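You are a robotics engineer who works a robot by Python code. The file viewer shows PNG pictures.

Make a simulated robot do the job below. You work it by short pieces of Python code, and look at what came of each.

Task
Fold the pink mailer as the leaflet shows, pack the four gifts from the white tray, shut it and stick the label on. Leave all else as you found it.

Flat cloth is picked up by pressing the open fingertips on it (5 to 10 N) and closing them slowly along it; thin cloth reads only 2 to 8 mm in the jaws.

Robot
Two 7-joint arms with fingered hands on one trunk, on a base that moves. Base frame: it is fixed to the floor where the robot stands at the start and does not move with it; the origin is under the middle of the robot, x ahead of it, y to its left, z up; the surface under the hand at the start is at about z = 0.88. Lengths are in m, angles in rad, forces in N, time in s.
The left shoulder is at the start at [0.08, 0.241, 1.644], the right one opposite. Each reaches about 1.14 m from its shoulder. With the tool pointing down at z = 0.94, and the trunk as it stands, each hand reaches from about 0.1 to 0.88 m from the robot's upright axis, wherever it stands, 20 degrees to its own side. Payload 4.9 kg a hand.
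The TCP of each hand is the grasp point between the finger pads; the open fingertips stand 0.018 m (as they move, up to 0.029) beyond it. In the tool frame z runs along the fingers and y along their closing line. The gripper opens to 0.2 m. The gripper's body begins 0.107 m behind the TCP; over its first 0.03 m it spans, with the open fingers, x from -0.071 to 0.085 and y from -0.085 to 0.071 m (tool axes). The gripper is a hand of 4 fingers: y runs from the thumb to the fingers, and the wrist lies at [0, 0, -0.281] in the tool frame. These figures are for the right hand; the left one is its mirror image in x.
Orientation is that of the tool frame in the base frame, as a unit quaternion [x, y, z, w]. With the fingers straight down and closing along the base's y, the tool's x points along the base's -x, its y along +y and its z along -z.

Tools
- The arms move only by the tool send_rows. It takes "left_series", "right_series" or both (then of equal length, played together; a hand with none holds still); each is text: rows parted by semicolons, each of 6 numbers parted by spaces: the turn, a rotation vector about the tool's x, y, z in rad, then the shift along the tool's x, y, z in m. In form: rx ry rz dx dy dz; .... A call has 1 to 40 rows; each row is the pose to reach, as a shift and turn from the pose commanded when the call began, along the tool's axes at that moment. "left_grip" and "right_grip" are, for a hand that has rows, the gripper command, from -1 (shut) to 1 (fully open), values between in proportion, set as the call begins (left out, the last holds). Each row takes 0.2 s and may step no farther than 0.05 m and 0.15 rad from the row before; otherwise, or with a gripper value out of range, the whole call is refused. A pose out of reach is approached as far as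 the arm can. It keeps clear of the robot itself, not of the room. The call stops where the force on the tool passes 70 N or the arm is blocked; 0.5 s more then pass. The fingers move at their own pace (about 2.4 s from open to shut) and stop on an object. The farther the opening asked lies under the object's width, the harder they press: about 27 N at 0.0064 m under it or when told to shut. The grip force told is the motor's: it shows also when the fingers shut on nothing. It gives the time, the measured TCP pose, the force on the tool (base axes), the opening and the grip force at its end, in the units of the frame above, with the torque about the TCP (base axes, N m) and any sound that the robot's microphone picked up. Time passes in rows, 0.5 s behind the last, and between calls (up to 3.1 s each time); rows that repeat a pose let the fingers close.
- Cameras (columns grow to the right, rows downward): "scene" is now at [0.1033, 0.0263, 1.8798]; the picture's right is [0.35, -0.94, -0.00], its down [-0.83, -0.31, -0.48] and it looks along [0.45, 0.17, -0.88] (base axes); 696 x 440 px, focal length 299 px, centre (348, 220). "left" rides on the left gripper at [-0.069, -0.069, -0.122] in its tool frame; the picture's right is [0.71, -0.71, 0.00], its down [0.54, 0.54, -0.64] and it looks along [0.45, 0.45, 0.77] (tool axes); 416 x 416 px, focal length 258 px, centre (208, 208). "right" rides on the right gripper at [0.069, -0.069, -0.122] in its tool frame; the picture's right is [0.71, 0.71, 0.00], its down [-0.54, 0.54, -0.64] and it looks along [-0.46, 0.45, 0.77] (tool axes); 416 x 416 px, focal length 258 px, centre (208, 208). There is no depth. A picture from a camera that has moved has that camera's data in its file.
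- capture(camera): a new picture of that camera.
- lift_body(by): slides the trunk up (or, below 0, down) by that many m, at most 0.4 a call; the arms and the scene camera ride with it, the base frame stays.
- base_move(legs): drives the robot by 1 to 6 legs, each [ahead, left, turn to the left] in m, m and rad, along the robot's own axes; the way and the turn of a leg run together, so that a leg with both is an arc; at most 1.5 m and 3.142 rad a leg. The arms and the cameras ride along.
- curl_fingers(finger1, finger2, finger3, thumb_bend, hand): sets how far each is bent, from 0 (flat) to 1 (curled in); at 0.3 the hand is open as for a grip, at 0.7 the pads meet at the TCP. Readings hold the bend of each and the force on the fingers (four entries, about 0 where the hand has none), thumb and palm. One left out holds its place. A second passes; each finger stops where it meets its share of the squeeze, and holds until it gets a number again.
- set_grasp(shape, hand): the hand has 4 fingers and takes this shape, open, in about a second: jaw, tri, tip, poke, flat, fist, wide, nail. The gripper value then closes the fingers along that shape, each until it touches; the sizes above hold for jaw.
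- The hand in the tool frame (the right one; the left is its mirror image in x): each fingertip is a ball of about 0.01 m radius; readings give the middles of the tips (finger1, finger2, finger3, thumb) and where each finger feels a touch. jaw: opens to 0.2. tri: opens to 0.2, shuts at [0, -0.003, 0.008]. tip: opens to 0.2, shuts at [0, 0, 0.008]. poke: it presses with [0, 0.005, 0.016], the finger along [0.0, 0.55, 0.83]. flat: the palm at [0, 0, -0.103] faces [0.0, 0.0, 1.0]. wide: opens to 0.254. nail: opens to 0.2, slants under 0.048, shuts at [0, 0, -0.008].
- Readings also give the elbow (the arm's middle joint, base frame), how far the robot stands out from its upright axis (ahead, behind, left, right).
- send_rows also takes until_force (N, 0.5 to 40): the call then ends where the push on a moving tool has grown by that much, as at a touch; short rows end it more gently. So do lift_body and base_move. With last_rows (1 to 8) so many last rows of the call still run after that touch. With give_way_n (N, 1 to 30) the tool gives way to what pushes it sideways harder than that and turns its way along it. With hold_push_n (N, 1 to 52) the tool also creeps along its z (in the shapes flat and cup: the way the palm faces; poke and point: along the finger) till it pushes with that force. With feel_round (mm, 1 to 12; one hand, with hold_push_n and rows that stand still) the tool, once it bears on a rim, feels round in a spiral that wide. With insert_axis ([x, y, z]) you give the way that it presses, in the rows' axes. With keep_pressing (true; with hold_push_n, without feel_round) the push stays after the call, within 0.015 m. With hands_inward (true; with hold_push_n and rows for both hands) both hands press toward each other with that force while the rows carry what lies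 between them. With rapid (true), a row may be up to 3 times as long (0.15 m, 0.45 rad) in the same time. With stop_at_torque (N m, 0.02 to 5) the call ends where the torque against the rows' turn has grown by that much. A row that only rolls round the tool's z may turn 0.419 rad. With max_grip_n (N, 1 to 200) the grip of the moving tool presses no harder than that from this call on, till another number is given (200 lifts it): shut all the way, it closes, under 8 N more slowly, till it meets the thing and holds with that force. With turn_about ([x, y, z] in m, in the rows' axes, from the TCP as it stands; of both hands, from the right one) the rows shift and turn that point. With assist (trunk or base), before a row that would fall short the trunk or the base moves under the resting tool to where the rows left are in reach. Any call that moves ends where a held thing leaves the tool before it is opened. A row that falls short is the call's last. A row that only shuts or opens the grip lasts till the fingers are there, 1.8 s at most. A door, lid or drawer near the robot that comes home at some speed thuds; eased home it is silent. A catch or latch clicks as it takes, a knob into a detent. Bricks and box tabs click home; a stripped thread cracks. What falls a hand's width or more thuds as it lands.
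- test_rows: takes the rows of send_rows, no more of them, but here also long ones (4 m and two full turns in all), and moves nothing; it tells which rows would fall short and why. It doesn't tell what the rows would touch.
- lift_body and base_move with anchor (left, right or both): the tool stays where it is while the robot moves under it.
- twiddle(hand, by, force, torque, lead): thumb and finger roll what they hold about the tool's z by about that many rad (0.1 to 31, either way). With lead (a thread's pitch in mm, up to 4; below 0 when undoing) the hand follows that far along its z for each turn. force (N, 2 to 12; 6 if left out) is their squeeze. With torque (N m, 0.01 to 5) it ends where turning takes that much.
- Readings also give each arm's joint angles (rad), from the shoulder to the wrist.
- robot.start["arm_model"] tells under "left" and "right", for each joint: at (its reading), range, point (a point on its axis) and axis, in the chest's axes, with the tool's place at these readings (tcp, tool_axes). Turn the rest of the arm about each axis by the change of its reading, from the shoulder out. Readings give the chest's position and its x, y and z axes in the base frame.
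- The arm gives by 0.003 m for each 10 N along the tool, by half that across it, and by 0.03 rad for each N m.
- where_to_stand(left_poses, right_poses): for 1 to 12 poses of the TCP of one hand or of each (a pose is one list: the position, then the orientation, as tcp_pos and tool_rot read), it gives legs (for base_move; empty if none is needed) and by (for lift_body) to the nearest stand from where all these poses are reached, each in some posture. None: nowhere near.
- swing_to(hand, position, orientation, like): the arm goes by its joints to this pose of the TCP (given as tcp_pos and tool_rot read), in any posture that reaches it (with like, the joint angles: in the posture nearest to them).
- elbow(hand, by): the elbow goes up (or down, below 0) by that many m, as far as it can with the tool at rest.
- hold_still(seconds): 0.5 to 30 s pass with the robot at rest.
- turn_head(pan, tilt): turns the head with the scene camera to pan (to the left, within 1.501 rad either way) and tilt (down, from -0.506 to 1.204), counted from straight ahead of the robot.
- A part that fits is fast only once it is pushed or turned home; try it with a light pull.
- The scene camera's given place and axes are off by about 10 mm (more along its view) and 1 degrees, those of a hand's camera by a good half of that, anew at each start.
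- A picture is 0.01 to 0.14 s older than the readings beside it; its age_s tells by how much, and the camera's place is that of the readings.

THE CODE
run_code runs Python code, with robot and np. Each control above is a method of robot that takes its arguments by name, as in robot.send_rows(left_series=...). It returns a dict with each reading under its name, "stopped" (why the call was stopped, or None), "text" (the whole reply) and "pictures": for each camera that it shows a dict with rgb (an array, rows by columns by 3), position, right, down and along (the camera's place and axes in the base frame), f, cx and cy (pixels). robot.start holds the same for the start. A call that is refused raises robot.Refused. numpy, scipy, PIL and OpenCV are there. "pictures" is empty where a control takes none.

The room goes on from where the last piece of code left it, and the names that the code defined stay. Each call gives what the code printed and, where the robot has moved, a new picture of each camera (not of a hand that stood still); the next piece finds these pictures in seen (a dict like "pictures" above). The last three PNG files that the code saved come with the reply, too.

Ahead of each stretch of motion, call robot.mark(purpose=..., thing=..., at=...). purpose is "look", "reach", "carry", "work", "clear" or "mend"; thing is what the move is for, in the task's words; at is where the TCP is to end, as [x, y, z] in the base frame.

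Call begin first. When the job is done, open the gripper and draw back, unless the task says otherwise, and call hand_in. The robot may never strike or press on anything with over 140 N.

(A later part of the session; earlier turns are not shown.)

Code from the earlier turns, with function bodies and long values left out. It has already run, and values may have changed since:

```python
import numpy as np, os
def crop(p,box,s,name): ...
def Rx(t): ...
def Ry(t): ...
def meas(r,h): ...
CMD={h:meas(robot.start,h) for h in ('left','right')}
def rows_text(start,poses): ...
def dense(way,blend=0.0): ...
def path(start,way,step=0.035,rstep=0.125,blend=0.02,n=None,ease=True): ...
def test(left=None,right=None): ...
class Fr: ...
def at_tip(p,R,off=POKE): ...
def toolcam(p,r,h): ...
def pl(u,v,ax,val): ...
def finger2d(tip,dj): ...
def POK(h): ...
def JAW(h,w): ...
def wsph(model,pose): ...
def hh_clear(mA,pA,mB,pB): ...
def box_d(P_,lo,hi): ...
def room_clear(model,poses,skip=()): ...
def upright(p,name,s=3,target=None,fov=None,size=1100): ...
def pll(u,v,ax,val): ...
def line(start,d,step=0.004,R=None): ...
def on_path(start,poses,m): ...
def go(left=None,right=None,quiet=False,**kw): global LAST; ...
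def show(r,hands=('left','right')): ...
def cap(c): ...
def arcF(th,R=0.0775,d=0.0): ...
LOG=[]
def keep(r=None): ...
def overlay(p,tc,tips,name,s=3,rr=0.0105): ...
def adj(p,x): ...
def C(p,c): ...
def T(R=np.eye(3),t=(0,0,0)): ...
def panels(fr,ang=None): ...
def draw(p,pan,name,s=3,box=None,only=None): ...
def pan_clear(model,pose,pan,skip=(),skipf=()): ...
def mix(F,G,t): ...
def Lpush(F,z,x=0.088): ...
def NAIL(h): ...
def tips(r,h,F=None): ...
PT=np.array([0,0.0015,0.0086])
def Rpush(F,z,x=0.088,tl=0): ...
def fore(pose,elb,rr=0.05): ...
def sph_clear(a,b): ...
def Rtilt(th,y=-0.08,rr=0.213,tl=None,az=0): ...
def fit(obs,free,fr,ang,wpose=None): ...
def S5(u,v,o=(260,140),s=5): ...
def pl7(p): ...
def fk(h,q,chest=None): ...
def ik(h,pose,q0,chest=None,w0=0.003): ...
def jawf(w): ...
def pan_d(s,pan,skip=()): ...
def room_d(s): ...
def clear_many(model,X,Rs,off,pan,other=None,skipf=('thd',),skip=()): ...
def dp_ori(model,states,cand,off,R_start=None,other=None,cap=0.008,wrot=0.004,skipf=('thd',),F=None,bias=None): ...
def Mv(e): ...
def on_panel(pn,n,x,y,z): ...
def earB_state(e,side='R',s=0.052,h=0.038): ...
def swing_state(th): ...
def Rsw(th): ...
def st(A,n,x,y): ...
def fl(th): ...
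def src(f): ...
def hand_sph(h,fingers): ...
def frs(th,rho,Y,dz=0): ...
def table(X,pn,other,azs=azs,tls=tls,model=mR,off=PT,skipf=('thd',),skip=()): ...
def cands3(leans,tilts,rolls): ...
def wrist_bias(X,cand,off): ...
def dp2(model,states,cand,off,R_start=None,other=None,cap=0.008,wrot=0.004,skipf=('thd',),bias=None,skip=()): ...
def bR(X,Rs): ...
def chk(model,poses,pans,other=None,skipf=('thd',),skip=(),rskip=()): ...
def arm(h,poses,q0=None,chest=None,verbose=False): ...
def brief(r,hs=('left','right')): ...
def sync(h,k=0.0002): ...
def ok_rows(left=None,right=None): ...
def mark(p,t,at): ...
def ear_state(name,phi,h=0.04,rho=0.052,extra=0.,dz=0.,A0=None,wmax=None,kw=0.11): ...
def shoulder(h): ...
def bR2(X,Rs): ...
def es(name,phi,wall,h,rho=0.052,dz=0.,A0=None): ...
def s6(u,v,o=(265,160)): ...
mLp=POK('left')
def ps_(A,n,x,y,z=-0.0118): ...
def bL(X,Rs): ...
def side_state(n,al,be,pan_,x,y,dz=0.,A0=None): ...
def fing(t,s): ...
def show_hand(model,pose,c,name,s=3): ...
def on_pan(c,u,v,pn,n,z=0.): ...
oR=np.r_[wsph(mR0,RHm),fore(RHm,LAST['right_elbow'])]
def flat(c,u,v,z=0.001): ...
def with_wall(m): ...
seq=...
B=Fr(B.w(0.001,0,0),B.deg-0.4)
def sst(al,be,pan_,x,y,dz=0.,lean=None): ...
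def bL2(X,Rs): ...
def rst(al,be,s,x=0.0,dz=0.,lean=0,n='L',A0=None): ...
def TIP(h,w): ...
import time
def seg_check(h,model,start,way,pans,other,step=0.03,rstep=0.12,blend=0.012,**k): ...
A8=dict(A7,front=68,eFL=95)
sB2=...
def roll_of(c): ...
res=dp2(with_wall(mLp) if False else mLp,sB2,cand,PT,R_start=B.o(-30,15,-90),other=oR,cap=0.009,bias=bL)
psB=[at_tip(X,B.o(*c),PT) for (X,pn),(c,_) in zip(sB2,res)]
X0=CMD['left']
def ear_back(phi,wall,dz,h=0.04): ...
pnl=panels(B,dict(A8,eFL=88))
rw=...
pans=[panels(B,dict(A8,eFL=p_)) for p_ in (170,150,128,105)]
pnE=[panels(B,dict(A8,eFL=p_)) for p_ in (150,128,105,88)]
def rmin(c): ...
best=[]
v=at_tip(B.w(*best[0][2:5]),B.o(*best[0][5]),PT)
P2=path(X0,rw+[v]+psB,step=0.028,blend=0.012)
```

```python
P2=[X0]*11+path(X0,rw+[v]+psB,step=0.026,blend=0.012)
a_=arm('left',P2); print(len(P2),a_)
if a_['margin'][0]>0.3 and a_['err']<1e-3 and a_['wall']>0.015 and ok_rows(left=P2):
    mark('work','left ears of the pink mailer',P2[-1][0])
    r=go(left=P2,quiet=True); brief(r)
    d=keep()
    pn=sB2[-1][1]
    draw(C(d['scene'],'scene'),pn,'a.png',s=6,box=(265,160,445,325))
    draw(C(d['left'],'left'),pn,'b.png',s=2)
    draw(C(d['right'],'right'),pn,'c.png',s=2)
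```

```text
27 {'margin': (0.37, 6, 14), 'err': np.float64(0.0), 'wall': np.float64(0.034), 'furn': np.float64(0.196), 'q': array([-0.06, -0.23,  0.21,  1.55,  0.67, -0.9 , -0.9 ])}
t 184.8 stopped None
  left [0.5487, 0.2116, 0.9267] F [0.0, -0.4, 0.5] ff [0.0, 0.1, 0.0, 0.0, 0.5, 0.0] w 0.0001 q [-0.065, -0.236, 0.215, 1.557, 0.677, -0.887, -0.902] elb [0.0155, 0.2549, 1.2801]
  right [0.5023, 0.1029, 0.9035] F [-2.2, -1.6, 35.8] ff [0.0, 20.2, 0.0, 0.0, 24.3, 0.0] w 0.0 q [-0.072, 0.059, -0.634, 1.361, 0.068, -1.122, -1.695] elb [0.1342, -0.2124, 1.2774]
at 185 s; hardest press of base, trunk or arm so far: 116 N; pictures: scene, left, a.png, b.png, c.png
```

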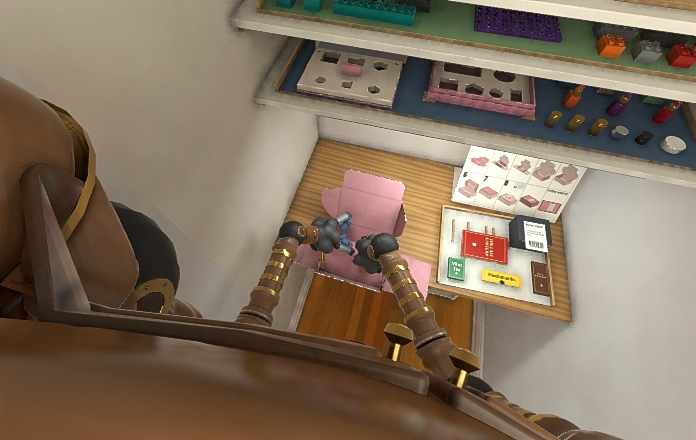

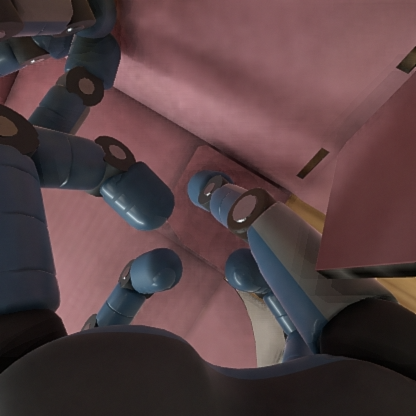

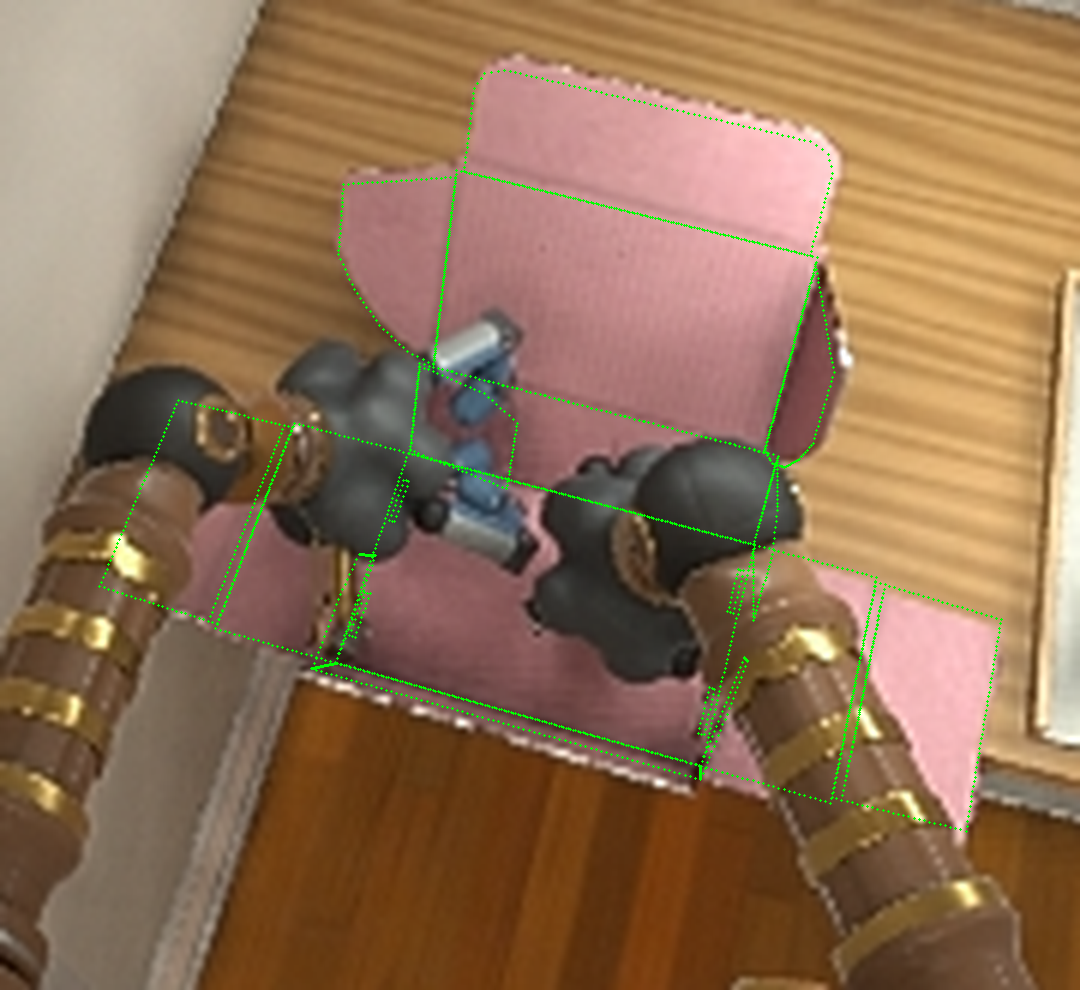

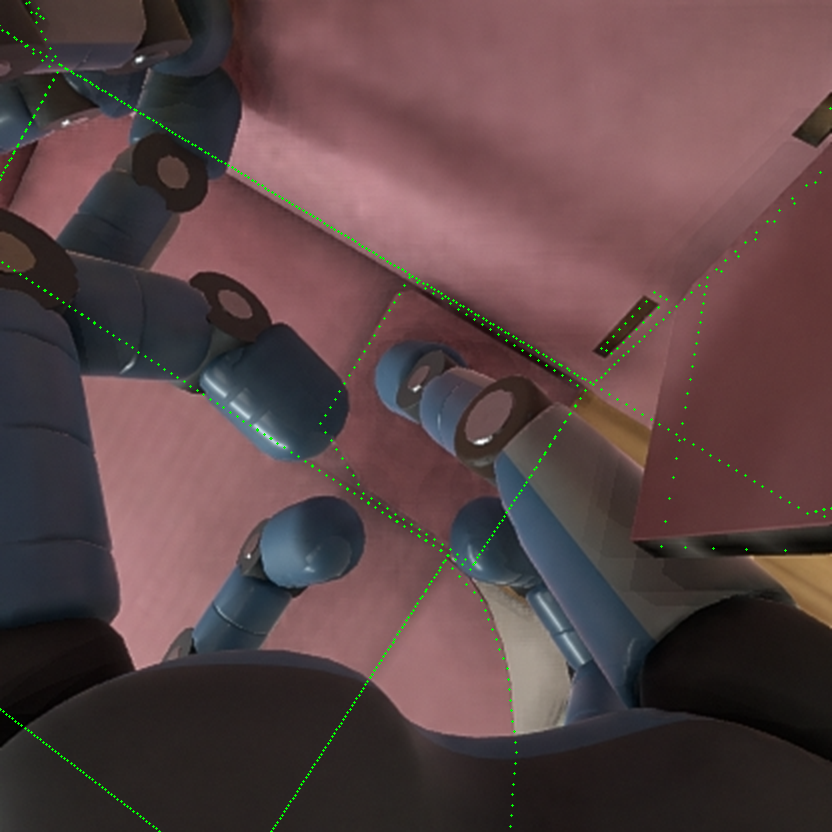

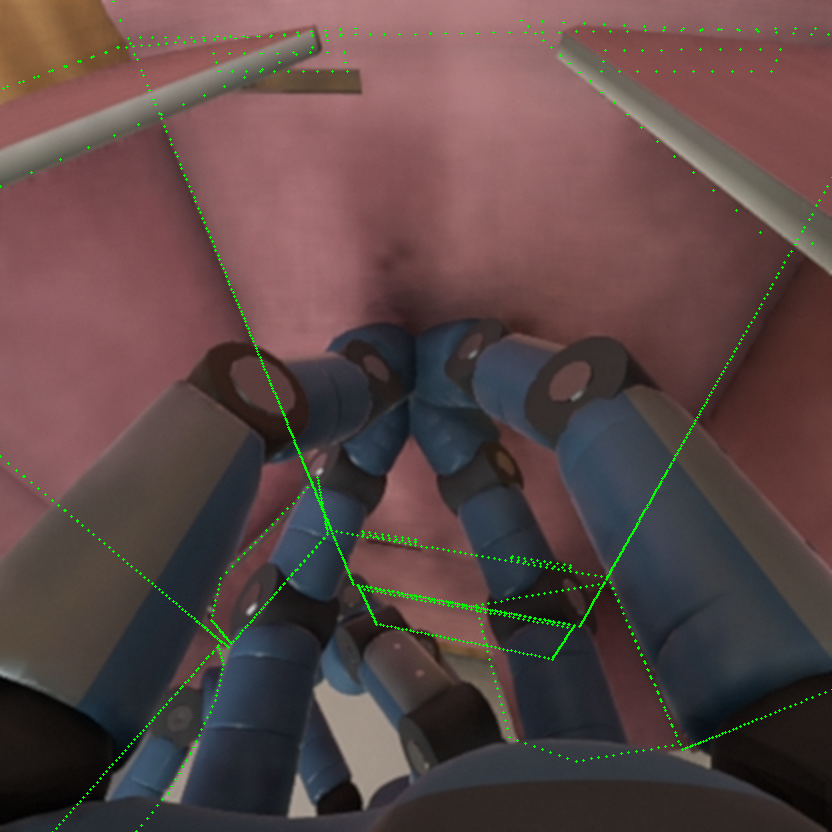

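```python
d=LOG[-1]; pl=C(d['left'],'left'); pr=C(d['right'],'right'); pS=C(d['scene'],'scene')
obs=[(pl,318,270,'eFL',(-0.060,0.071)),
     (pr,283,16,'eFR',(-0.003,-0.071)),
     (pS,*s6(690,790),'front',(-0.077,-0.1165)),
     (pS,*s6(305,672),'front',(-0.077,0.1165)),
     (pS,*s6(345,175),'dL',(0.120,0.068)),
     (pS,*s6(812,250),'lid',(0.149,-0.1075))]
F_,A_=fit(obs,['front','eFL','eFR','back'],B,dict(A8,back=64,eBL=170),wpose=(0.001,0.001,0.3))
draw(pl,panels(F_,A_),'b.png',s=2)
crop(pS,(285,225,385,300),10,'a.png')
```

```text
shift [-0.0004  0.0012 -0.2525] {'front': np.float64(63.1), 'eFL': np.float64(100.5), 'eFR': np.float64(80.6), 'back': np.float64(63.7)} res [ 0.3 -0.4 -1.5 -0.4  0.9  0.3  0.2  1.4  0.4  0.5  1.3  0.1]
at 185 s; hardest press of base, trunk or arm so far: 116 N; pictures: b.png, a.png
```

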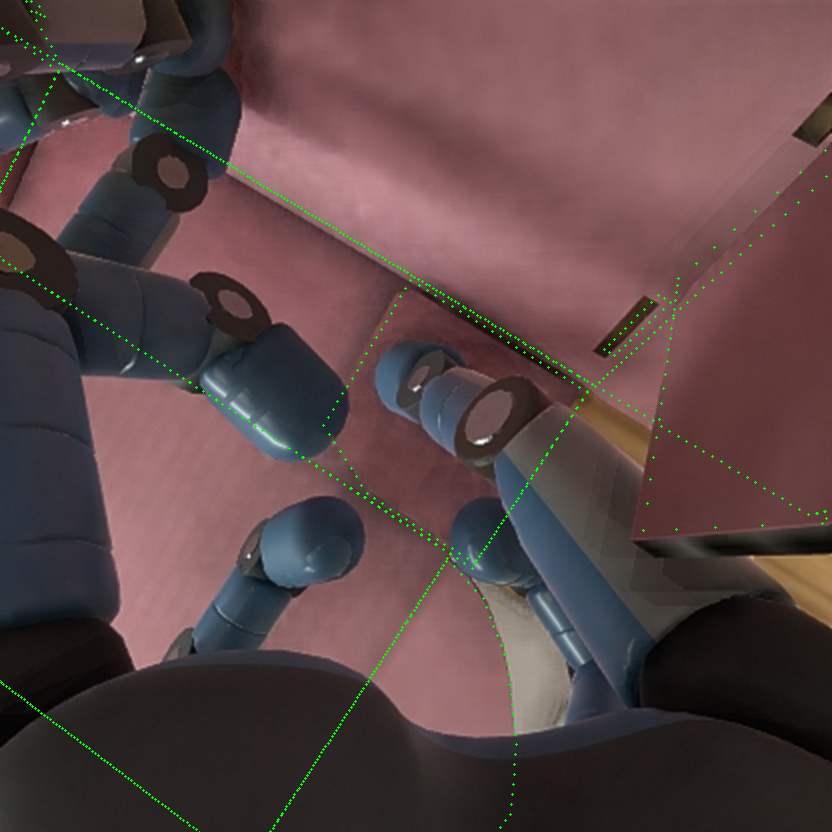

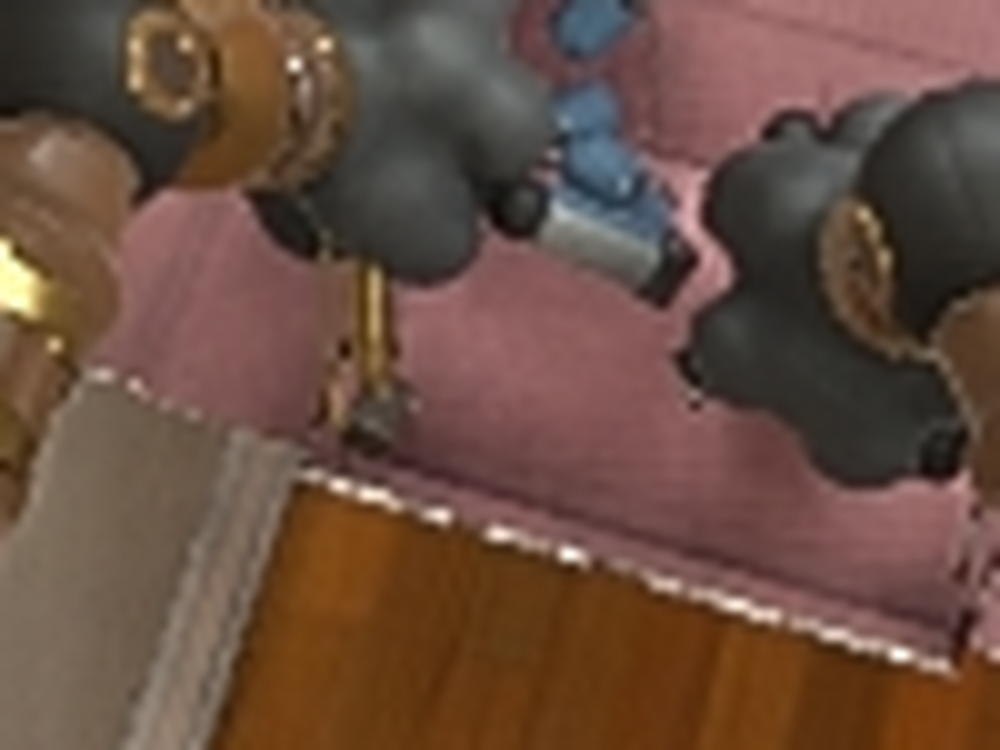

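```python
A8=dict(A_,eFL=100,eBL=93,front=63,back=64)
print(type(seq),len(seq))
for s_ in seq:
    try:
        print(s_ if not isinstance(s_[0],np.ndarray) else (B.b(s_[0]).round(3),s_[1] if not isinstance(s_[1],(dict,np.ndarray)) else type(s_[1])))
    except Exception as e: print(e)
for i,d_ in enumerate(LOG[-14:]):
    r=d_['r']; m=meas(r,'left'); print(len(LOG)-14+i,r['time'],B.b(m[0]+m[1]@PT).round(3),(B.R.T@m[1][:,2]).round(2),(B.R.T@m[1][:,1]).round(2),r['left_force'])
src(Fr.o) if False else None
```

```text
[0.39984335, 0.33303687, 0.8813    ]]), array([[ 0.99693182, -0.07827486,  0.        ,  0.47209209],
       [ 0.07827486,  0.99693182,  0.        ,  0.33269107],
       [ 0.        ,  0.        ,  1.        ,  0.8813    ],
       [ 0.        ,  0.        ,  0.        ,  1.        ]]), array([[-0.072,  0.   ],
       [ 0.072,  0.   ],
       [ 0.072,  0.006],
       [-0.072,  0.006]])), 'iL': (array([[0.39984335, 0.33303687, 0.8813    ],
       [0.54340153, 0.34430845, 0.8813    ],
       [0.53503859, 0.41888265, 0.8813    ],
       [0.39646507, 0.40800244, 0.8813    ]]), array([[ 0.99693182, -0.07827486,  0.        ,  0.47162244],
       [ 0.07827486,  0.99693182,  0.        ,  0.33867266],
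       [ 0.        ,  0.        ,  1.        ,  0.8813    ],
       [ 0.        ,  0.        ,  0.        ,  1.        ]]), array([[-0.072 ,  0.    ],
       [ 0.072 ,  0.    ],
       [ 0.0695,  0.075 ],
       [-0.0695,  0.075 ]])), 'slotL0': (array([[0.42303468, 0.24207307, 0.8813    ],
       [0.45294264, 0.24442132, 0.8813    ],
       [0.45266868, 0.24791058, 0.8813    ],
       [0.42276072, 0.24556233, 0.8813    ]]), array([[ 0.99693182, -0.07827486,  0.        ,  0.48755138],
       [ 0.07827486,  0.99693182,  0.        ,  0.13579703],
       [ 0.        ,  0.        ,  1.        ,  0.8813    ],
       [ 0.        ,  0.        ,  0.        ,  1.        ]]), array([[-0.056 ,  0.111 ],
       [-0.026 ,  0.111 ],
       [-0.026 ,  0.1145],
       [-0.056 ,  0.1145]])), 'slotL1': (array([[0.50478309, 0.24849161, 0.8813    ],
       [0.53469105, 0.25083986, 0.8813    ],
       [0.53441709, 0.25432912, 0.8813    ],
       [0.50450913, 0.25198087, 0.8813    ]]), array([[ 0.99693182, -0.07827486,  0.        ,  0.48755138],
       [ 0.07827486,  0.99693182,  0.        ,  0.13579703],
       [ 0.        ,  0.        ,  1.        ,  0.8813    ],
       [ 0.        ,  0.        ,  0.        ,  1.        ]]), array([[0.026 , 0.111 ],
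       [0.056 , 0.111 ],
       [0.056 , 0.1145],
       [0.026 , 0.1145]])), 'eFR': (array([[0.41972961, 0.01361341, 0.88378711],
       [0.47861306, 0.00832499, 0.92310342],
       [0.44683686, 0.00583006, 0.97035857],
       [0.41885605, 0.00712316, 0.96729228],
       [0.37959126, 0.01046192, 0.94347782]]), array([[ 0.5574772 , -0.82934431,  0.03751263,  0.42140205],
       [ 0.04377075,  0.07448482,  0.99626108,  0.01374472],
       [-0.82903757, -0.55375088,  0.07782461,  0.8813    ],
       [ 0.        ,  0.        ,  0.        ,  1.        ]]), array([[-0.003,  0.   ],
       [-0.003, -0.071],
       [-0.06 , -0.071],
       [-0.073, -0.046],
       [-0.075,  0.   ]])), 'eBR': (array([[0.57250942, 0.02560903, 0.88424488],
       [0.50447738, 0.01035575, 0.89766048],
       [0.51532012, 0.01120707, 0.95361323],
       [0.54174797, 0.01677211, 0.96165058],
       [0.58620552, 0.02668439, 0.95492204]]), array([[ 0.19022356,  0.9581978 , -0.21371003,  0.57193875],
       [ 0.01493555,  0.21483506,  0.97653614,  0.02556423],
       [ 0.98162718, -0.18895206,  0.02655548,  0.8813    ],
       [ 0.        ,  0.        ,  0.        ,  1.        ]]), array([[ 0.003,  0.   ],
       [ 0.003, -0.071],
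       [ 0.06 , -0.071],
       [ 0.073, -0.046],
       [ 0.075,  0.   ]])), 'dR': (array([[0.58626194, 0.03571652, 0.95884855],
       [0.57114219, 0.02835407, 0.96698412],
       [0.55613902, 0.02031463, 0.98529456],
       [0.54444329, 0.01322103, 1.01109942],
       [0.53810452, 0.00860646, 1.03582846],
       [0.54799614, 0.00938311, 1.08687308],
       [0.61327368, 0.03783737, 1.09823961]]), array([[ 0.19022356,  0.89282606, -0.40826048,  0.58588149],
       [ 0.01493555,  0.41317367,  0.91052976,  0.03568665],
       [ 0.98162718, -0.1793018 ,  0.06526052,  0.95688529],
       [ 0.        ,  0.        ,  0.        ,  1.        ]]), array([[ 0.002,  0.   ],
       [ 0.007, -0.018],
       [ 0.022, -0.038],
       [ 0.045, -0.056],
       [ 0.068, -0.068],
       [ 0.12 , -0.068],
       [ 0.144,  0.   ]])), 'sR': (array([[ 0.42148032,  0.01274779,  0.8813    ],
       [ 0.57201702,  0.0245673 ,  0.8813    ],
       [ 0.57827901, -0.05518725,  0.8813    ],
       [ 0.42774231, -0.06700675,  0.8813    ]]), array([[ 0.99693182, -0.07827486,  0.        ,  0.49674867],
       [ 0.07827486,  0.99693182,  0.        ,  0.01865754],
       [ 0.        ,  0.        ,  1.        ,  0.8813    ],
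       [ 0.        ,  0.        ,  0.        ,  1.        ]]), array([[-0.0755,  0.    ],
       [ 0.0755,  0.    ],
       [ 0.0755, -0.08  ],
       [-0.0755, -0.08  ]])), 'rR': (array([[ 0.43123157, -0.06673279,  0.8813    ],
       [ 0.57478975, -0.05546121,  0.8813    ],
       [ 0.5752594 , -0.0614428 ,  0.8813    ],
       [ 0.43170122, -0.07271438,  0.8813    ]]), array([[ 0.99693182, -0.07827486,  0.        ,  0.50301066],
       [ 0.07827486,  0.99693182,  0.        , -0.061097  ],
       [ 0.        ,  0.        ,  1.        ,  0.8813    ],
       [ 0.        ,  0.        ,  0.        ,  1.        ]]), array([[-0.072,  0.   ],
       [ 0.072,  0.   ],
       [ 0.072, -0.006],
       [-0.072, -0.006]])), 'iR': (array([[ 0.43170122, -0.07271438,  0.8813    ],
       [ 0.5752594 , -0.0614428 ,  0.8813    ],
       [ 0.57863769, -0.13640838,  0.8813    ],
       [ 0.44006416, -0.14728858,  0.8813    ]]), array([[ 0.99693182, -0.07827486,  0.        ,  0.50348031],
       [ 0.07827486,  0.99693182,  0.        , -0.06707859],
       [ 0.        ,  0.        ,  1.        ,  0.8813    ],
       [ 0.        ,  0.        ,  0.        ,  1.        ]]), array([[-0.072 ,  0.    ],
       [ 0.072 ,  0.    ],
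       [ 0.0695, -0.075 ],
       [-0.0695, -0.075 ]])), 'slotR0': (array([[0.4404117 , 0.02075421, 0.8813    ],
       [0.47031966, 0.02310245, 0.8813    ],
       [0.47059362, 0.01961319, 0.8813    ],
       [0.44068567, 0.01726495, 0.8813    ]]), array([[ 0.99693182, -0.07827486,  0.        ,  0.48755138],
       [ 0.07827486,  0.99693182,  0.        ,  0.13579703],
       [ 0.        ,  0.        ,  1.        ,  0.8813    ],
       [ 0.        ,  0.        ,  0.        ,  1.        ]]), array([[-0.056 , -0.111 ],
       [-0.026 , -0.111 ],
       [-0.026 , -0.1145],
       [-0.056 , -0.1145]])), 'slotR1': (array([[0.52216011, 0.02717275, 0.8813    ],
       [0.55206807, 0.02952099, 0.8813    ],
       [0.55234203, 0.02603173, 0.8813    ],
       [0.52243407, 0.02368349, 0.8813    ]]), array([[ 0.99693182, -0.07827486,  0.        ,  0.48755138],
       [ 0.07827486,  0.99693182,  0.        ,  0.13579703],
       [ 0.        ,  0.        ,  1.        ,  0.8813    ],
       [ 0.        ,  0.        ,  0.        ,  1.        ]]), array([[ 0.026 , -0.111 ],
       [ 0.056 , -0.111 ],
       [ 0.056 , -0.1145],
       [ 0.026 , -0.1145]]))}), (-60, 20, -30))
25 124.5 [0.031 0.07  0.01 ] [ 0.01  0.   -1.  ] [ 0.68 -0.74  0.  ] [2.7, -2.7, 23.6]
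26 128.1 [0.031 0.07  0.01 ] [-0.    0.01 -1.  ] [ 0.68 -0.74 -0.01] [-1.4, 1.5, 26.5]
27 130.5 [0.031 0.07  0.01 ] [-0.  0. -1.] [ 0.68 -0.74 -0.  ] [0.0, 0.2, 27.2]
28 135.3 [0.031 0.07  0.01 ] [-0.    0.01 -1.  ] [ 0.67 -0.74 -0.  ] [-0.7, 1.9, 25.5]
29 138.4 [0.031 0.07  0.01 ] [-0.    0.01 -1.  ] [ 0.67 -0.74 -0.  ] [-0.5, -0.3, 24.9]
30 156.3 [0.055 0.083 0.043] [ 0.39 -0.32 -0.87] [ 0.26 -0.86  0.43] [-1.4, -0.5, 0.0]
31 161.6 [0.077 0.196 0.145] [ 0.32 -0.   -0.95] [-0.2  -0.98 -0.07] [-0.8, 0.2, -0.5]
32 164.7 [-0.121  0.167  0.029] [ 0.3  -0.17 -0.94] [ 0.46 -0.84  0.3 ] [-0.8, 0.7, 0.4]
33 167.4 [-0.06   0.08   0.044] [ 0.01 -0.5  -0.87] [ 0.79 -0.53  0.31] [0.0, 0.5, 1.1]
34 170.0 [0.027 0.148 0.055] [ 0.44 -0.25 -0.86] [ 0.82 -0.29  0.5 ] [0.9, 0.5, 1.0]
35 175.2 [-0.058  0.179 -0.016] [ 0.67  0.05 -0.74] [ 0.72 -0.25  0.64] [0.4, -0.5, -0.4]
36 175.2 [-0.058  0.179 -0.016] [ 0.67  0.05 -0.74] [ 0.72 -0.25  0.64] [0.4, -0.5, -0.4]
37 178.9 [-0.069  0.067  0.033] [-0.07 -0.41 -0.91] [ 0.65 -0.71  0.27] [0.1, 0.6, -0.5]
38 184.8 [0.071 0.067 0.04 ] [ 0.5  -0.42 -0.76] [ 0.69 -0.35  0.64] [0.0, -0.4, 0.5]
at 185 s; hardest press of base, trunk or arm so far: 116 N; pictures: none, as the robot has not moved
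```

```python
def fl(back,x,y,z=-0.0118,A0=None):
    A=dict(A8 if A0 is None else A0,back=back); pn=panels(B,A); return on_panel(pn,'dL',x,y,z),pn
sR=[es('eBL',152,64,0.035,A0=A8),es('eBL',130,64,0.037,A0=A8),es('eBL',108,64,0.04,A0=A8)]
X_,_=es('eBL',82,64,0.045,dz=-0.004,A0=A8); sR.append((X_,panels(B,A8)))
sR+=[(B.w(0.085,0.180,0.085),panels(B,A8)),fl(64,0.062,0.090,0.012),fl(64,0.068,0.090,-0.016),fl(64,0.075,0.055,-0.019),fl(66,0.075,0.053),fl(77,0.075,0.053),fl(89,0.075,0.053),fl(88,0.072,0.072,-0.009),fl(82,0.068,0.092,0.0)]
for X,pn in sR: print(B.b(X).round(3))
cand=[(az,t,l) for l in range(-60,41,10) for t in (0,8,15,22,30,36,42) for az in range(-160,1,10) if not (t==0 and l!=0)]
t0=time.time()
res=dp2(mLp,sR,cand,PT,R_start=CMD['left'][1],other=oR,cap=0.009,bias=bL)
print(res,time.time()-t0)
```

```text
[0.06  0.076 0.047]
[0.049 0.092 0.054]
[0.045 0.112 0.059]
[0.051 0.139 0.062]
[0.085 0.18  0.085]
[0.126 0.198 0.13 ]
[0.153 0.198 0.123]
[0.159 0.162 0.128]
[0.148 0.16  0.134]
[0.121 0.16  0.145]
[0.09  0.16  0.152]
[0.09  0.18  0.149]
[0.096 0.2   0.144]
[((-60, 22, -20), 0.009), ((-60, 22, -20), 0.0151), ((-60, 22, -20), 0.0108), ((-70, 22, -40), 0.0099), ((-80, 22, -30), 0.0135), ((-90, 22, -20), 0.018), ((-100, 22, -20), 0.0074), ((-120, 15, -60), 0.0039), ((-130, 8, -60), -0.0013), ((-140, 8, -60), 0.0049), ((-140, 15, -50), 0.0075), ((-130, 15, -20), 0.0091), ((-120, 0, 0), 0.0086)] 8.985708713531494
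at 185 s; hardest press of base, trunk or arm so far: 116 N; pictures: none, as the robot has not moved
```

```python
oris=[(-45,32,-35),(-55,25,-25),(-60,22,-20),(-70,20,-30),(-80,20,-20),(-90,20,-10),(-105,16,-10),(-120,10,-30),(-130,6,-30),(-138,6,-30),(-138,12,-30),(-125,15,-10),(-105,18,0)]
way=[at_tip(X,B.o(*o),PT) for (X,pn),o in zip(sR,oris)]
for w_,(X,pn) in zip(way,sR): print(chk(mLp,[w_],pn,oR), arm('left',[w_])['wall'])
```

```text
{'pan': (0.0156, 'dL', 'f3m', 0), 'room': {'table': (0.037, 'thd', 0)}, 'other': 0.021} 0.087
{'pan': (0.0165, 'eBL', 'f2d', 0), 'room': {}, 'other': 0.041} 0.085
{'pan': (0.0108, 'eFL', 'f1m', 0), 'room': {}, 'other': 0.05} 0.084
{'pan': (0.0057, 'eFL', 'f1p', 0), 'room': {}, 'other': 0.07} 0.072
{'pan': (0.0109, 'dL', 'f3m', 0), 'room': {}, 'other': 0.106} 0.048
{'pan': (0.0151, 'dL', 'f3d', 0), 'room': {'wall': (0.027, 'cam', 0)}, 'other': 0.132} 0.049
{'pan': (0.0068, 'dL', 'f2m', 0), 'room': {'wall': (0.015, 'cam', 0)}, 'other': 0.137} 0.054
{'pan': (0.0008, 'dL', 'thm', 0), 'room': {'wall': (0.036, 'cam', 0)}, 'other': 0.115} 0.08
{'pan': (-0.0036, 'dL', 'thm', 0), 'room': {'shelf': (0.038, 'wrist', 0)}, 'other': 0.109} 0.092
{'pan': (0.0039, 'dL', 'thm', 0), 'room': {'wall': (0.04, 'cam', 0), 'shelf': (0.038, 'wrist', 0)}, 'other': 0.105} 0.091
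{'pan': (0.0054, 'tuck', 'body', 0), 'room': {'wall': (0.031, 'cam', 0)}, 'other': 0.097} 0.074
{'pan': (0.009, 'dL', 'f2d', 0), 'room': {'wall': (0.019, 'cam', 0)}, 'other': 0.1} 0.071
{'pan': (0.0075, 'dL', 'f3d', 0), 'room': {'wall': (0.016, 'cam', 0)}, 'other': 0.113} 0.063
at 185 s; hardest press of base, trunk or arm so far: 116 N; pictures: none, as the robot has not moved
```

```python
oris=[(-45,32,-35),(-55,25,-25),(-60,22,-20),(-68,21,-36),(-80,20,-25),(-90,20,-18),(-103,20,-18),(-120,13,-45),(-130,8,-50),(-138,8,-50),(-138,13,-40),(-125,15,-18),(-108,16,-10)]
way=[at_tip(X,B.o(*o),PT) for (X,pn),o in zip(sR,oris)]
X0=CMD['left']
P3=[X0]*5+path(X0,way[:8],step=0.028,blend=0.012)+path(way[7],way[8:11],step=0.018,blend=0.008)+path(way[10],way[11:],step=0.02,blend=0.008)
a_=arm('left',P3); print(len(P3),a_, room_clear(mLp,P3))
if a_['margin'][0]>0.3 and a_['err']<1e-3 and a_['wall']>0.015 and len(P3)<=40 and ok_rows(left=P3):
    mark('work','back wall of the pink mailer',P3[-1][0])
    r=go(left=P3,quiet=True); brief(r)
    d=keep()
    pn=panels(B,dict(A8,back=80))
    draw(C(d['scene'],'scene'),pn,'a.png',s=6,box=(265,160,445,325))
    draw(C(d['left'],'left'),pn,'b.png',s=2)
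    draw(C(d['right'],'right'),pn,'c.png',s=2)
```

```text
34 {'margin': (0.35, 6, 25), 'err': np.float64(0.0), 'wall': np.float64(0.036), 'furn': np.float64(0.035), 'q': array([-0.09, -0.06,  0.33,  1.79,  0.11, -1.48, -2.05])} {'table': (0.029, 'thd', 0), 'wall': (0.008, 'cam', 33), 'shelf': (0.038, 'wrist', 24)}
t 192.0 stopped None
  left [0.5691, 0.3424, 1.0331] F [0.6, -0.9, -0.7] ff [0.0, 0.0, 0.1, 0.1, 0.0, 0.1] w 0.0001 q [-0.103, -0.072, 0.34, 1.803, 0.117, -1.47, -2.04] elb [0.0908, 0.2527, 1.2724]
  right [0.5025, 0.1029, 0.9035] F [-3.6, -2.1, 36.3] ff [0.0, 20.7, 0.1, 0.1, 24.2, 0.0] w 0.0 q [-0.072, 0.059, -0.634, 1.363, 0.068, -1.124, -1.696] elb [0.1342, -0.2124, 1.2774]
at 192 s; hardest press of base, trunk or arm so far: 116 N; pictures: scene, left, a.png, b.png, c.png
```

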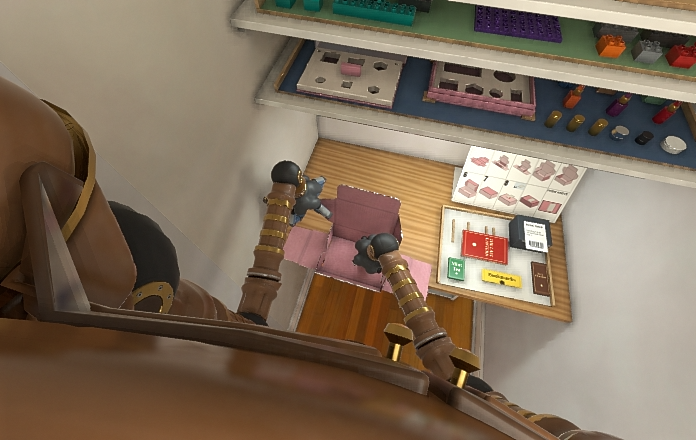

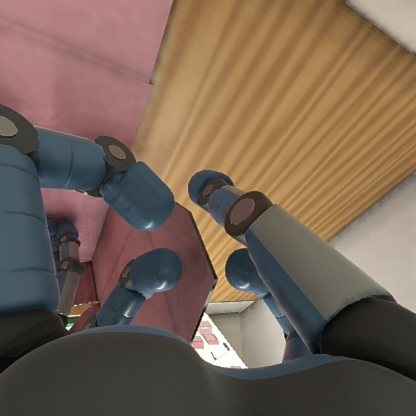

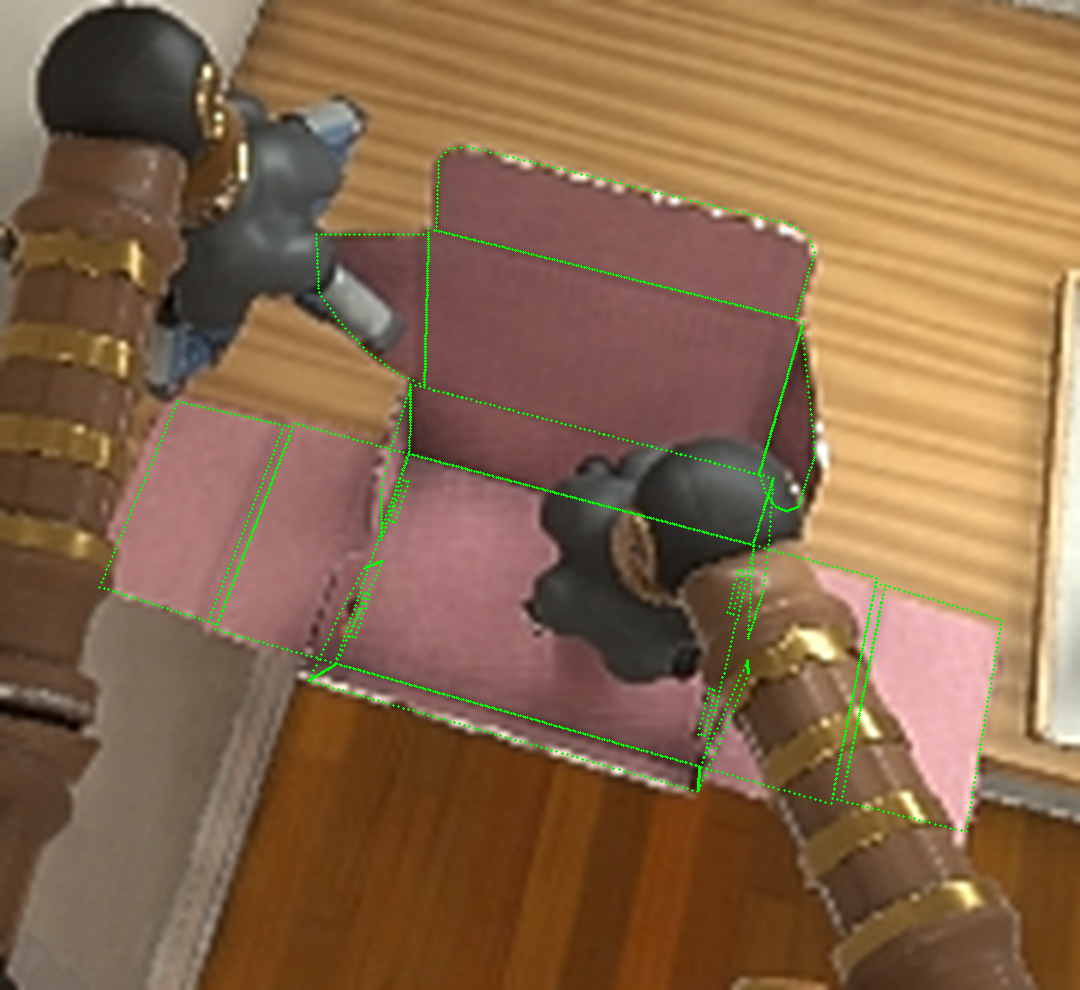

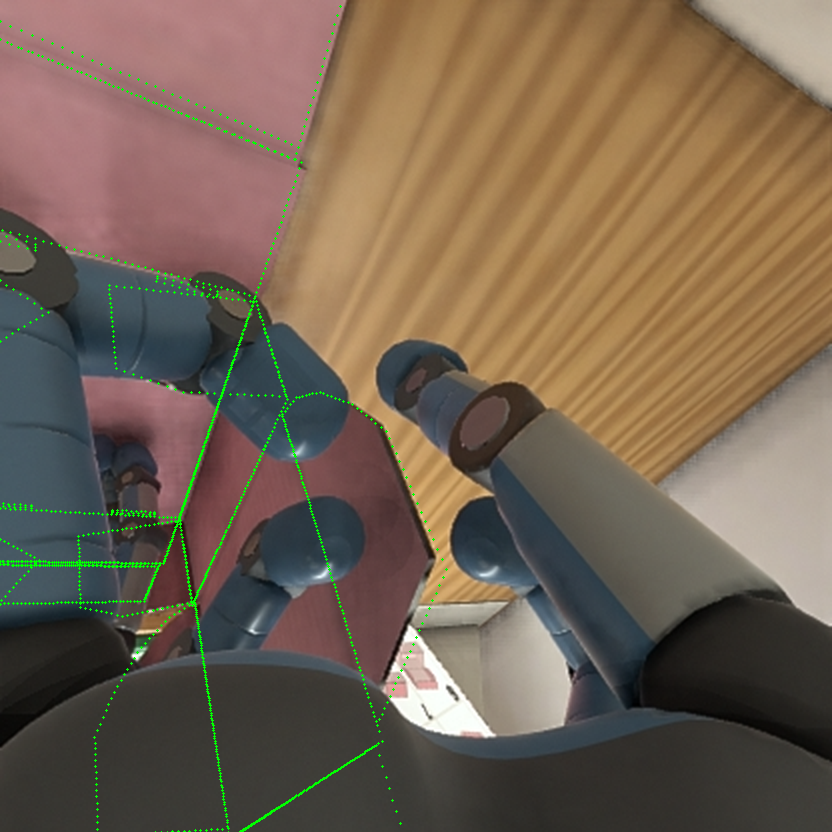

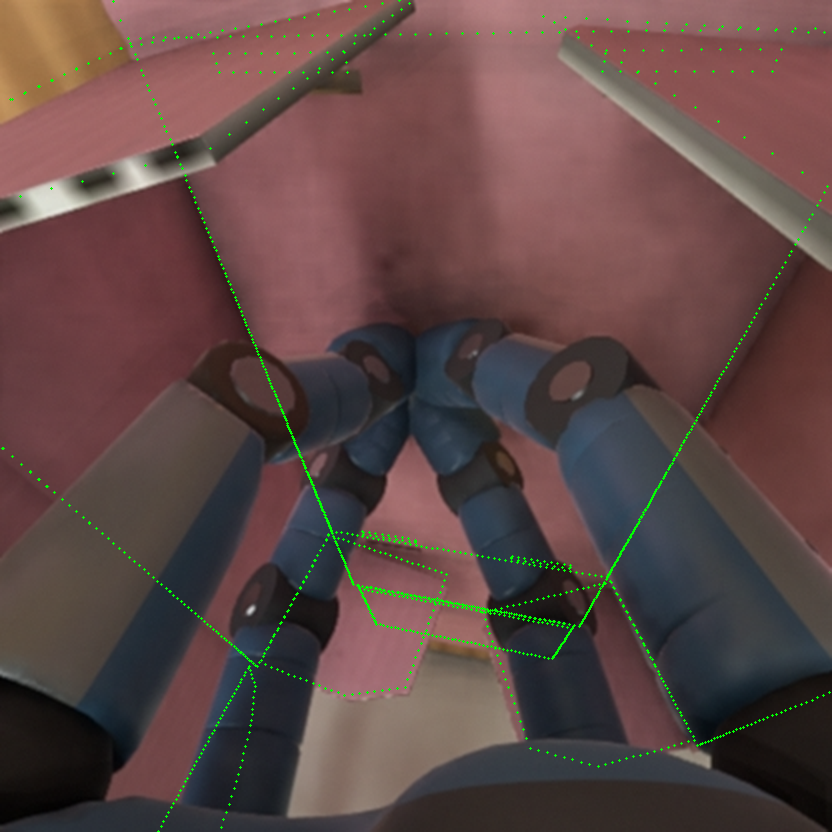

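```python
d=LOG[-1]; pS=C(d['scene'],'scene')
crop(pS,(305,215,350,285),14,'a.png')
draw(pS,panels(B,dict(A8,back=80,eFL=88,eBL=90)),'b.png',s=14,box=(305,215,350,285))
```

```text
at 192 s; hardest press of base, trunk or arm so far: 116 N; pictures: a.png, b.png
```

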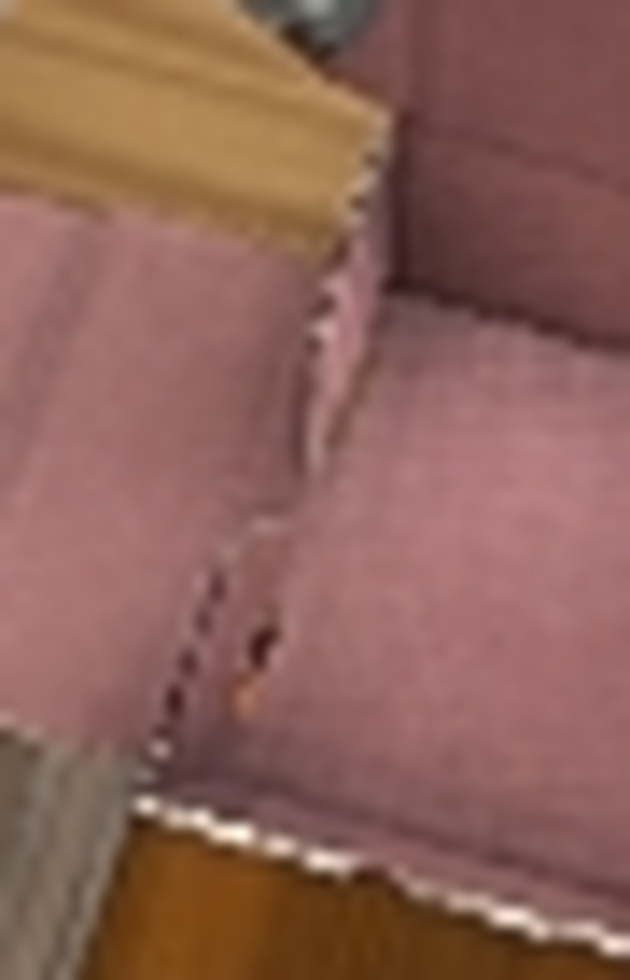

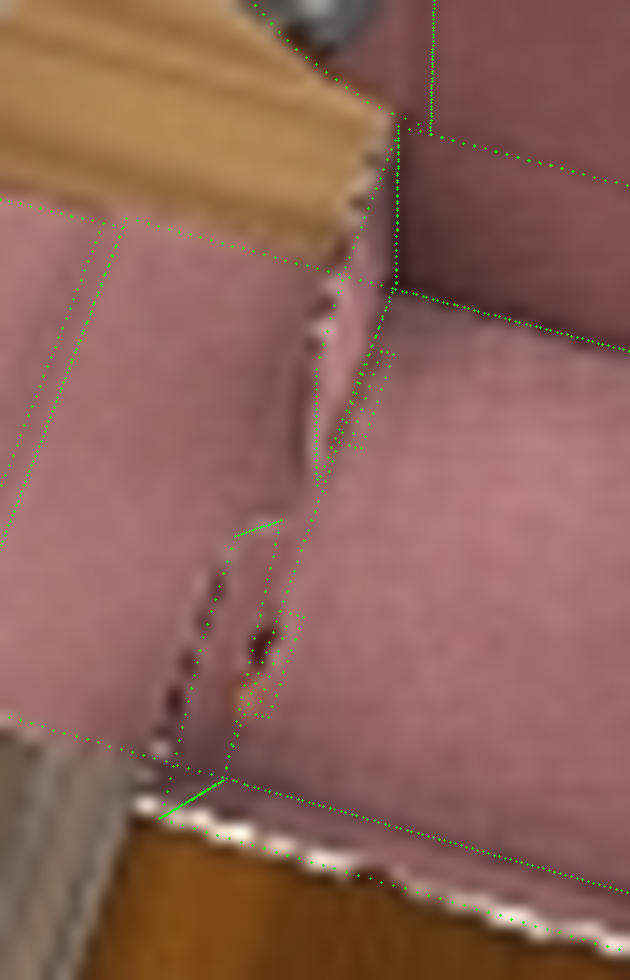

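```python
A8=dict(A8,back=80,eFL=88,eBL=90,front=63)
def fw(a,h=0.06,y=0.096,z=-0.0118):
    pn=panels(B,dict(A8,front=a)); return on_panel(pn,'front',-h,y,z),pn
pn8=panels(B,A8); pn9=panels(B,dict(A8,front=80))
sq=[((B.w(0.01,0.178,0.135),pn8),(-78,18,-18)),((B.w(-0.10,0.135,0.12),pn8),(-40,26,-30)),((B.w(-0.135,0.10,0.075),pn8),(-22,30,-30)),(fw(63,z=-0.019),(-20,30,-30)),(fw(66),(-20,30,-30)),(fw(78),(-20,30,-30)),(fw(90),(-20,30,-30)),
    ((B.w(-0.113,0.11,0.058),pn9),(-20,32,-25)),((B.w(-0.118,0.16,0.02),pn9),(-16,38,-8)),((B.w(-0.102,0.18,-0.019),pn9),(-14,42,4)),((B.w(-0.058,0.179,-0.017),pn9),(-14,42,4))]
way=[at_tip(X,B.o(*o),PT) for (X,pn),o in sq]
X0=CMD['left']
for i,c in enumerate(seg_check('left',mLp,X0,way,[s_[0][1] for s_ in sq],oR)): print(i,B.b(sq[i][0][0]).round(3),c)
P4=path(X0,way[:4],step=0.036,blend=0.025)+path(way[3],way[4:7],step=0.012,blend=0.005,ease=False)+[way[6]]*2+path(way[6],way[7:],step=0.028,blend=0.012)
print(len(P4),arm('left',P4),room_clear(mLp,P4))
```

```text
0 [0.01  0.178 0.135] {'pan': (0.0005, 'dL', 'f3m', 5), 'room': {'wall': (0.01, 'cam', 0)}, 'other': 0.088}
1 [-0.1    0.135  0.12 ] {'pan': (0.0411, 'dL', 'f3p', 0), 'room': {}, 'other': 0.084}
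2 [-0.135  0.1    0.075] {'pan': (0.0345, 'front', 'thm', 8), 'room': {}, 'other': 0.084}
3 [-0.12   0.096  0.045] {'pan': (0.018, 'front', 'f3d', 5), 'room': {}, 'other': 0.076}
4 [-0.111  0.096  0.05 ] {'pan': (0.0156, 'front', 'thm', 1), 'room': {}, 'other': 0.072}
5 [-0.1    0.096  0.056] {'pan': (0.0191, 'front', 'thm', 2), 'room': {}, 'other': 0.069}
6 [-0.087  0.096  0.06 ] {'pan': (0.0218, 'front', 'thm', 2), 'room': {}, 'other': 0.067}
7 [-0.113  0.11   0.058] {'pan': (0.0143, 'front', 'thm', 0), 'room': {}, 'other': 0.07}
8 [-0.118  0.16   0.02 ] {'pan': (0.0121, 'front', 'f2m', 6), 'room': {}, 'other': 0.09}
9 [-0.102  0.18  -0.019] {'pan': (0.0213, 'front', 'f2m', 0), 'room': {'wall': (0.037, 'f3p', 7)}, 'other': 0.137}
10 [-0.058  0.179 -0.017] {'pan': (0.0015, 'sL', 'thm', 7), 'room': {'wall': (0.037, 'f3p', 0), 'table': (0.015, 'thd', 7)}, 'other': 0.12}
28 {'margin': (0.49, 4, 10), 'err': np.float64(0.0), 'wall': np.float64(0.05), 'furn': np.float64(0.108), 'q': array([ 0.45, -0.52, -0.06,  1.58,  0.42, -0.38, -0.92])} {'wall': (0.011, 'cam', 0), 'table': (0.015, 'thd', 27)}
at 192 s; hardest press of base, trunk or arm so far: 116 N; pictures: none, as the robot has not moved
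```

```python
v=at_tip(B.w(0.05,0.195,0.142),B.o(-103,16,-13),PT)
print(seg_check('left',mLp,X0,[v,way[0]],[pn8,pn8],oR))
P4=path(X0,[v]+way[:4],step=0.036,blend=0.02)+path(way[3],way[4:7],step=0.012,blend=0.005,ease=False)+[way[6]]*2+path(way[6],way[7:],step=0.028,blend=0.012)
a_=arm('left',P4); rc=room_clear(mLp,P4); print(len(P4),a_,rc,chk(mLp,P4[:8],pn8))
if a_['margin'][0]>0.3 and a_['err']<1e-3 and a_['wall']>0.015 and len(P4)<=40 and rc['wall'][0]>0.008 and chk(mLp,P4[:8],pn8)['pan'][0]>0.004 and ok_rows(left=P4):
    mark('work','front wall of the pink mailer',P4[-1][0])
    r=go(left=P4,quiet=True); brief(r)
    d=keep()
    pn=pn9
    draw(C(d['scene'],'scene'),pn,'a.png',s=6,box=(265,160,445,325))
    draw(C(d['left'],'left'),pn,'b.png',s=2)
    draw(C(d['right'],'right'),pn,'c.png',s=2)
```

```text
[{'pan': (-0.0031, 'dL', 'f3m', 5), 'room': {'wall': (0.008, 'cam', 0)}, 'other': 0.101}, {'pan': (0.0028, 'dL', 'f3m', 0), 'room': {'wall': (0.015, 'cam', 0)}, 'other': 0.088}]
28 {'margin': (0.49, 4, 10), 'err': np.float64(0.0), 'wall': np.float64(0.048), 'furn': np.float64(0.114), 'q': array([ 0.46, -0.52, -0.06,  1.58,  0.42, -0.38, -0.93])} {'wall': (0.009, 'cam', 0), 'table': (0.015, 'thd', 27)} {'pan': (0.0015, 'dL', 'f3d', 0), 'room': {'wall': (0.009, 'cam', 0)}}
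at 192 s; hardest press of base, trunk or arm so far: 116 N; pictures: none, as the robot has not moved
```

```python
print(chk(mLp,[X0],pn8,skipf=()))
best=[]
for x in (0.07,0.05):
  for y in (0.195,0.203,0.21):
    for z in (0.12,0.135,0.15):
      for o in [(-108,16,-10),(-115,14,0),(-120,12,10),(-100,16,0),(-90,16,-5),(-120,10,0),(-110,10,0),(-125,15,0),(-95,12,0)]:
        v=at_tip(B.w(x,y,z),B.o(*o),PT)
        L_=path(X0,[v,way[0]],step=0.01,rstep=0.06,blend=0.012,ease=False)
        c=chk(mLp,L_,pn8,None,skipf=())
        best.append((min(c['pan'][0],rmin(c),0.009),min(c['pan'][0],0.012)+rmin(c),x,y,z,o,c))
best.sort(key=lambda t:(-t[0],-t[1]))
for b_ in best[:5]: print(b_)
```

```text
{'pan': (0.0065, 'dL', 'f3d', 0), 'room': {'wall': (0.008, 'cam', 0)}}
(0.009, 0.0184, 0.07, 0.21, 0.12, (-90, 16, -5), {'pan': (0.0094, 'dL', 'f3d', 0), 'room': {'wall': (0.009, 'cam', 0)}})
(0.009, 0.018299999999999997, 0.07, 0.21, 0.12, (-95, 12, 0), {'pan': (0.0093, 'dL', 'f3d', 0), 'room': {'wall': (0.009, 'cam', 0)}})
(0.009, 0.0182, 0.07, 0.21, 0.135, (-90, 16, -5), {'pan': (0.0092, 'dL', 'f3d', 0), 'room': {'wall': (0.009, 'cam', 0)}})
(0.009, 0.0182, 0.07, 0.21, 0.15, (-90, 16, -5), {'pan': (0.0092, 'dL', 'f3d', 0), 'room': {'wall': (0.009, 'cam', 0)}})
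(0.009, 0.018, 0.07, 0.21, 0.135, (-95, 12, 0), {'pan': (0.009, 'dL', 'f3d', 0), 'room': {'wall': (0.009, 'cam', 0)}})
at 192 s; hardest press of base, trunk or arm so far: 116 N; pictures: none, as the robot has not moved
```

```python
v=at_tip(B.w(0.07,0.21,0.135),B.o(-90,16,-5),PT)
P4=path(X0,[v]+way[:4],step=0.036,blend=0.012)+path(way[3],way[4:7],step=0.012,blend=0.005,ease=False)+[way[6]]*2+path(way[6],way[7:],step=0.028,blend=0.012)
a_=arm('left',P4); rc=room_clear(mLp,P4); print(len(P4),a_,rc,chk(mLp,P4[:8],pn8))
if a_['margin'][0]>0.3 and a_['err']<1e-3 and a_['wall']>0.015 and len(P4)<=40 and rc['wall'][0]>0.008 and chk(mLp,P4[:8],pn8)['pan'][0]>0.004 and ok_rows(left=P4):
    mark('work','front wall of the pink mailer',P4[-1][0])
    r=go(left=P4,quiet=True); brief(r)
    d=keep()
    pn=pn9
    draw(C(d['scene'],'scene'),pn,'a.png',s=6,box=(265,160,445,325))
    draw(C(d['left'],'left'),pn,'b.png',s=2)
    draw(C(d['right'],'right'),pn,'c.png',s=2)
```

```text
28 {'margin': (0.49, 4, 10), 'err': np.float64(0.0), 'wall': np.float64(0.045), 'furn': np.float64(0.104), 'q': array([ 0.44, -0.52, -0.05,  1.58,  0.41, -0.38, -0.91])} {'wall': (0.009, 'cam', 0), 'table': (0.015, 'thd', 27)} {'pan': (0.0092, 'dL', 'f3d', 0), 'room': {'wall': (0.009, 'cam', 0)}}
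t 198.0 stopped None
  left [0.4094, 0.3095, 0.8678] F [0.4, -0.5, -0.9] ff [0.1, 0.1, 0.0, 0.0, 0.0, 0.0] w 0.0001 q [0.195, -0.524, 0.03, 1.58, 0.208, -0.33, -0.557] elb [-0.1056, 0.2076, 1.3162]
  right [0.5024, 0.1029, 0.9035] F [-1.3, -0.3, 34.0] ff [0.0, 19.5, 0.0, 0.0, 24.5, 0.1] w 0.0 q [-0.072, 0.059, -0.634, 1.361, 0.068, -1.121, -1.695] elb [0.1342, -0.2124, 1.2774]
at 198 s; hardest press of base, trunk or arm so far: 116 N; pictures: scene, left, a.png, b.png, c.png
```

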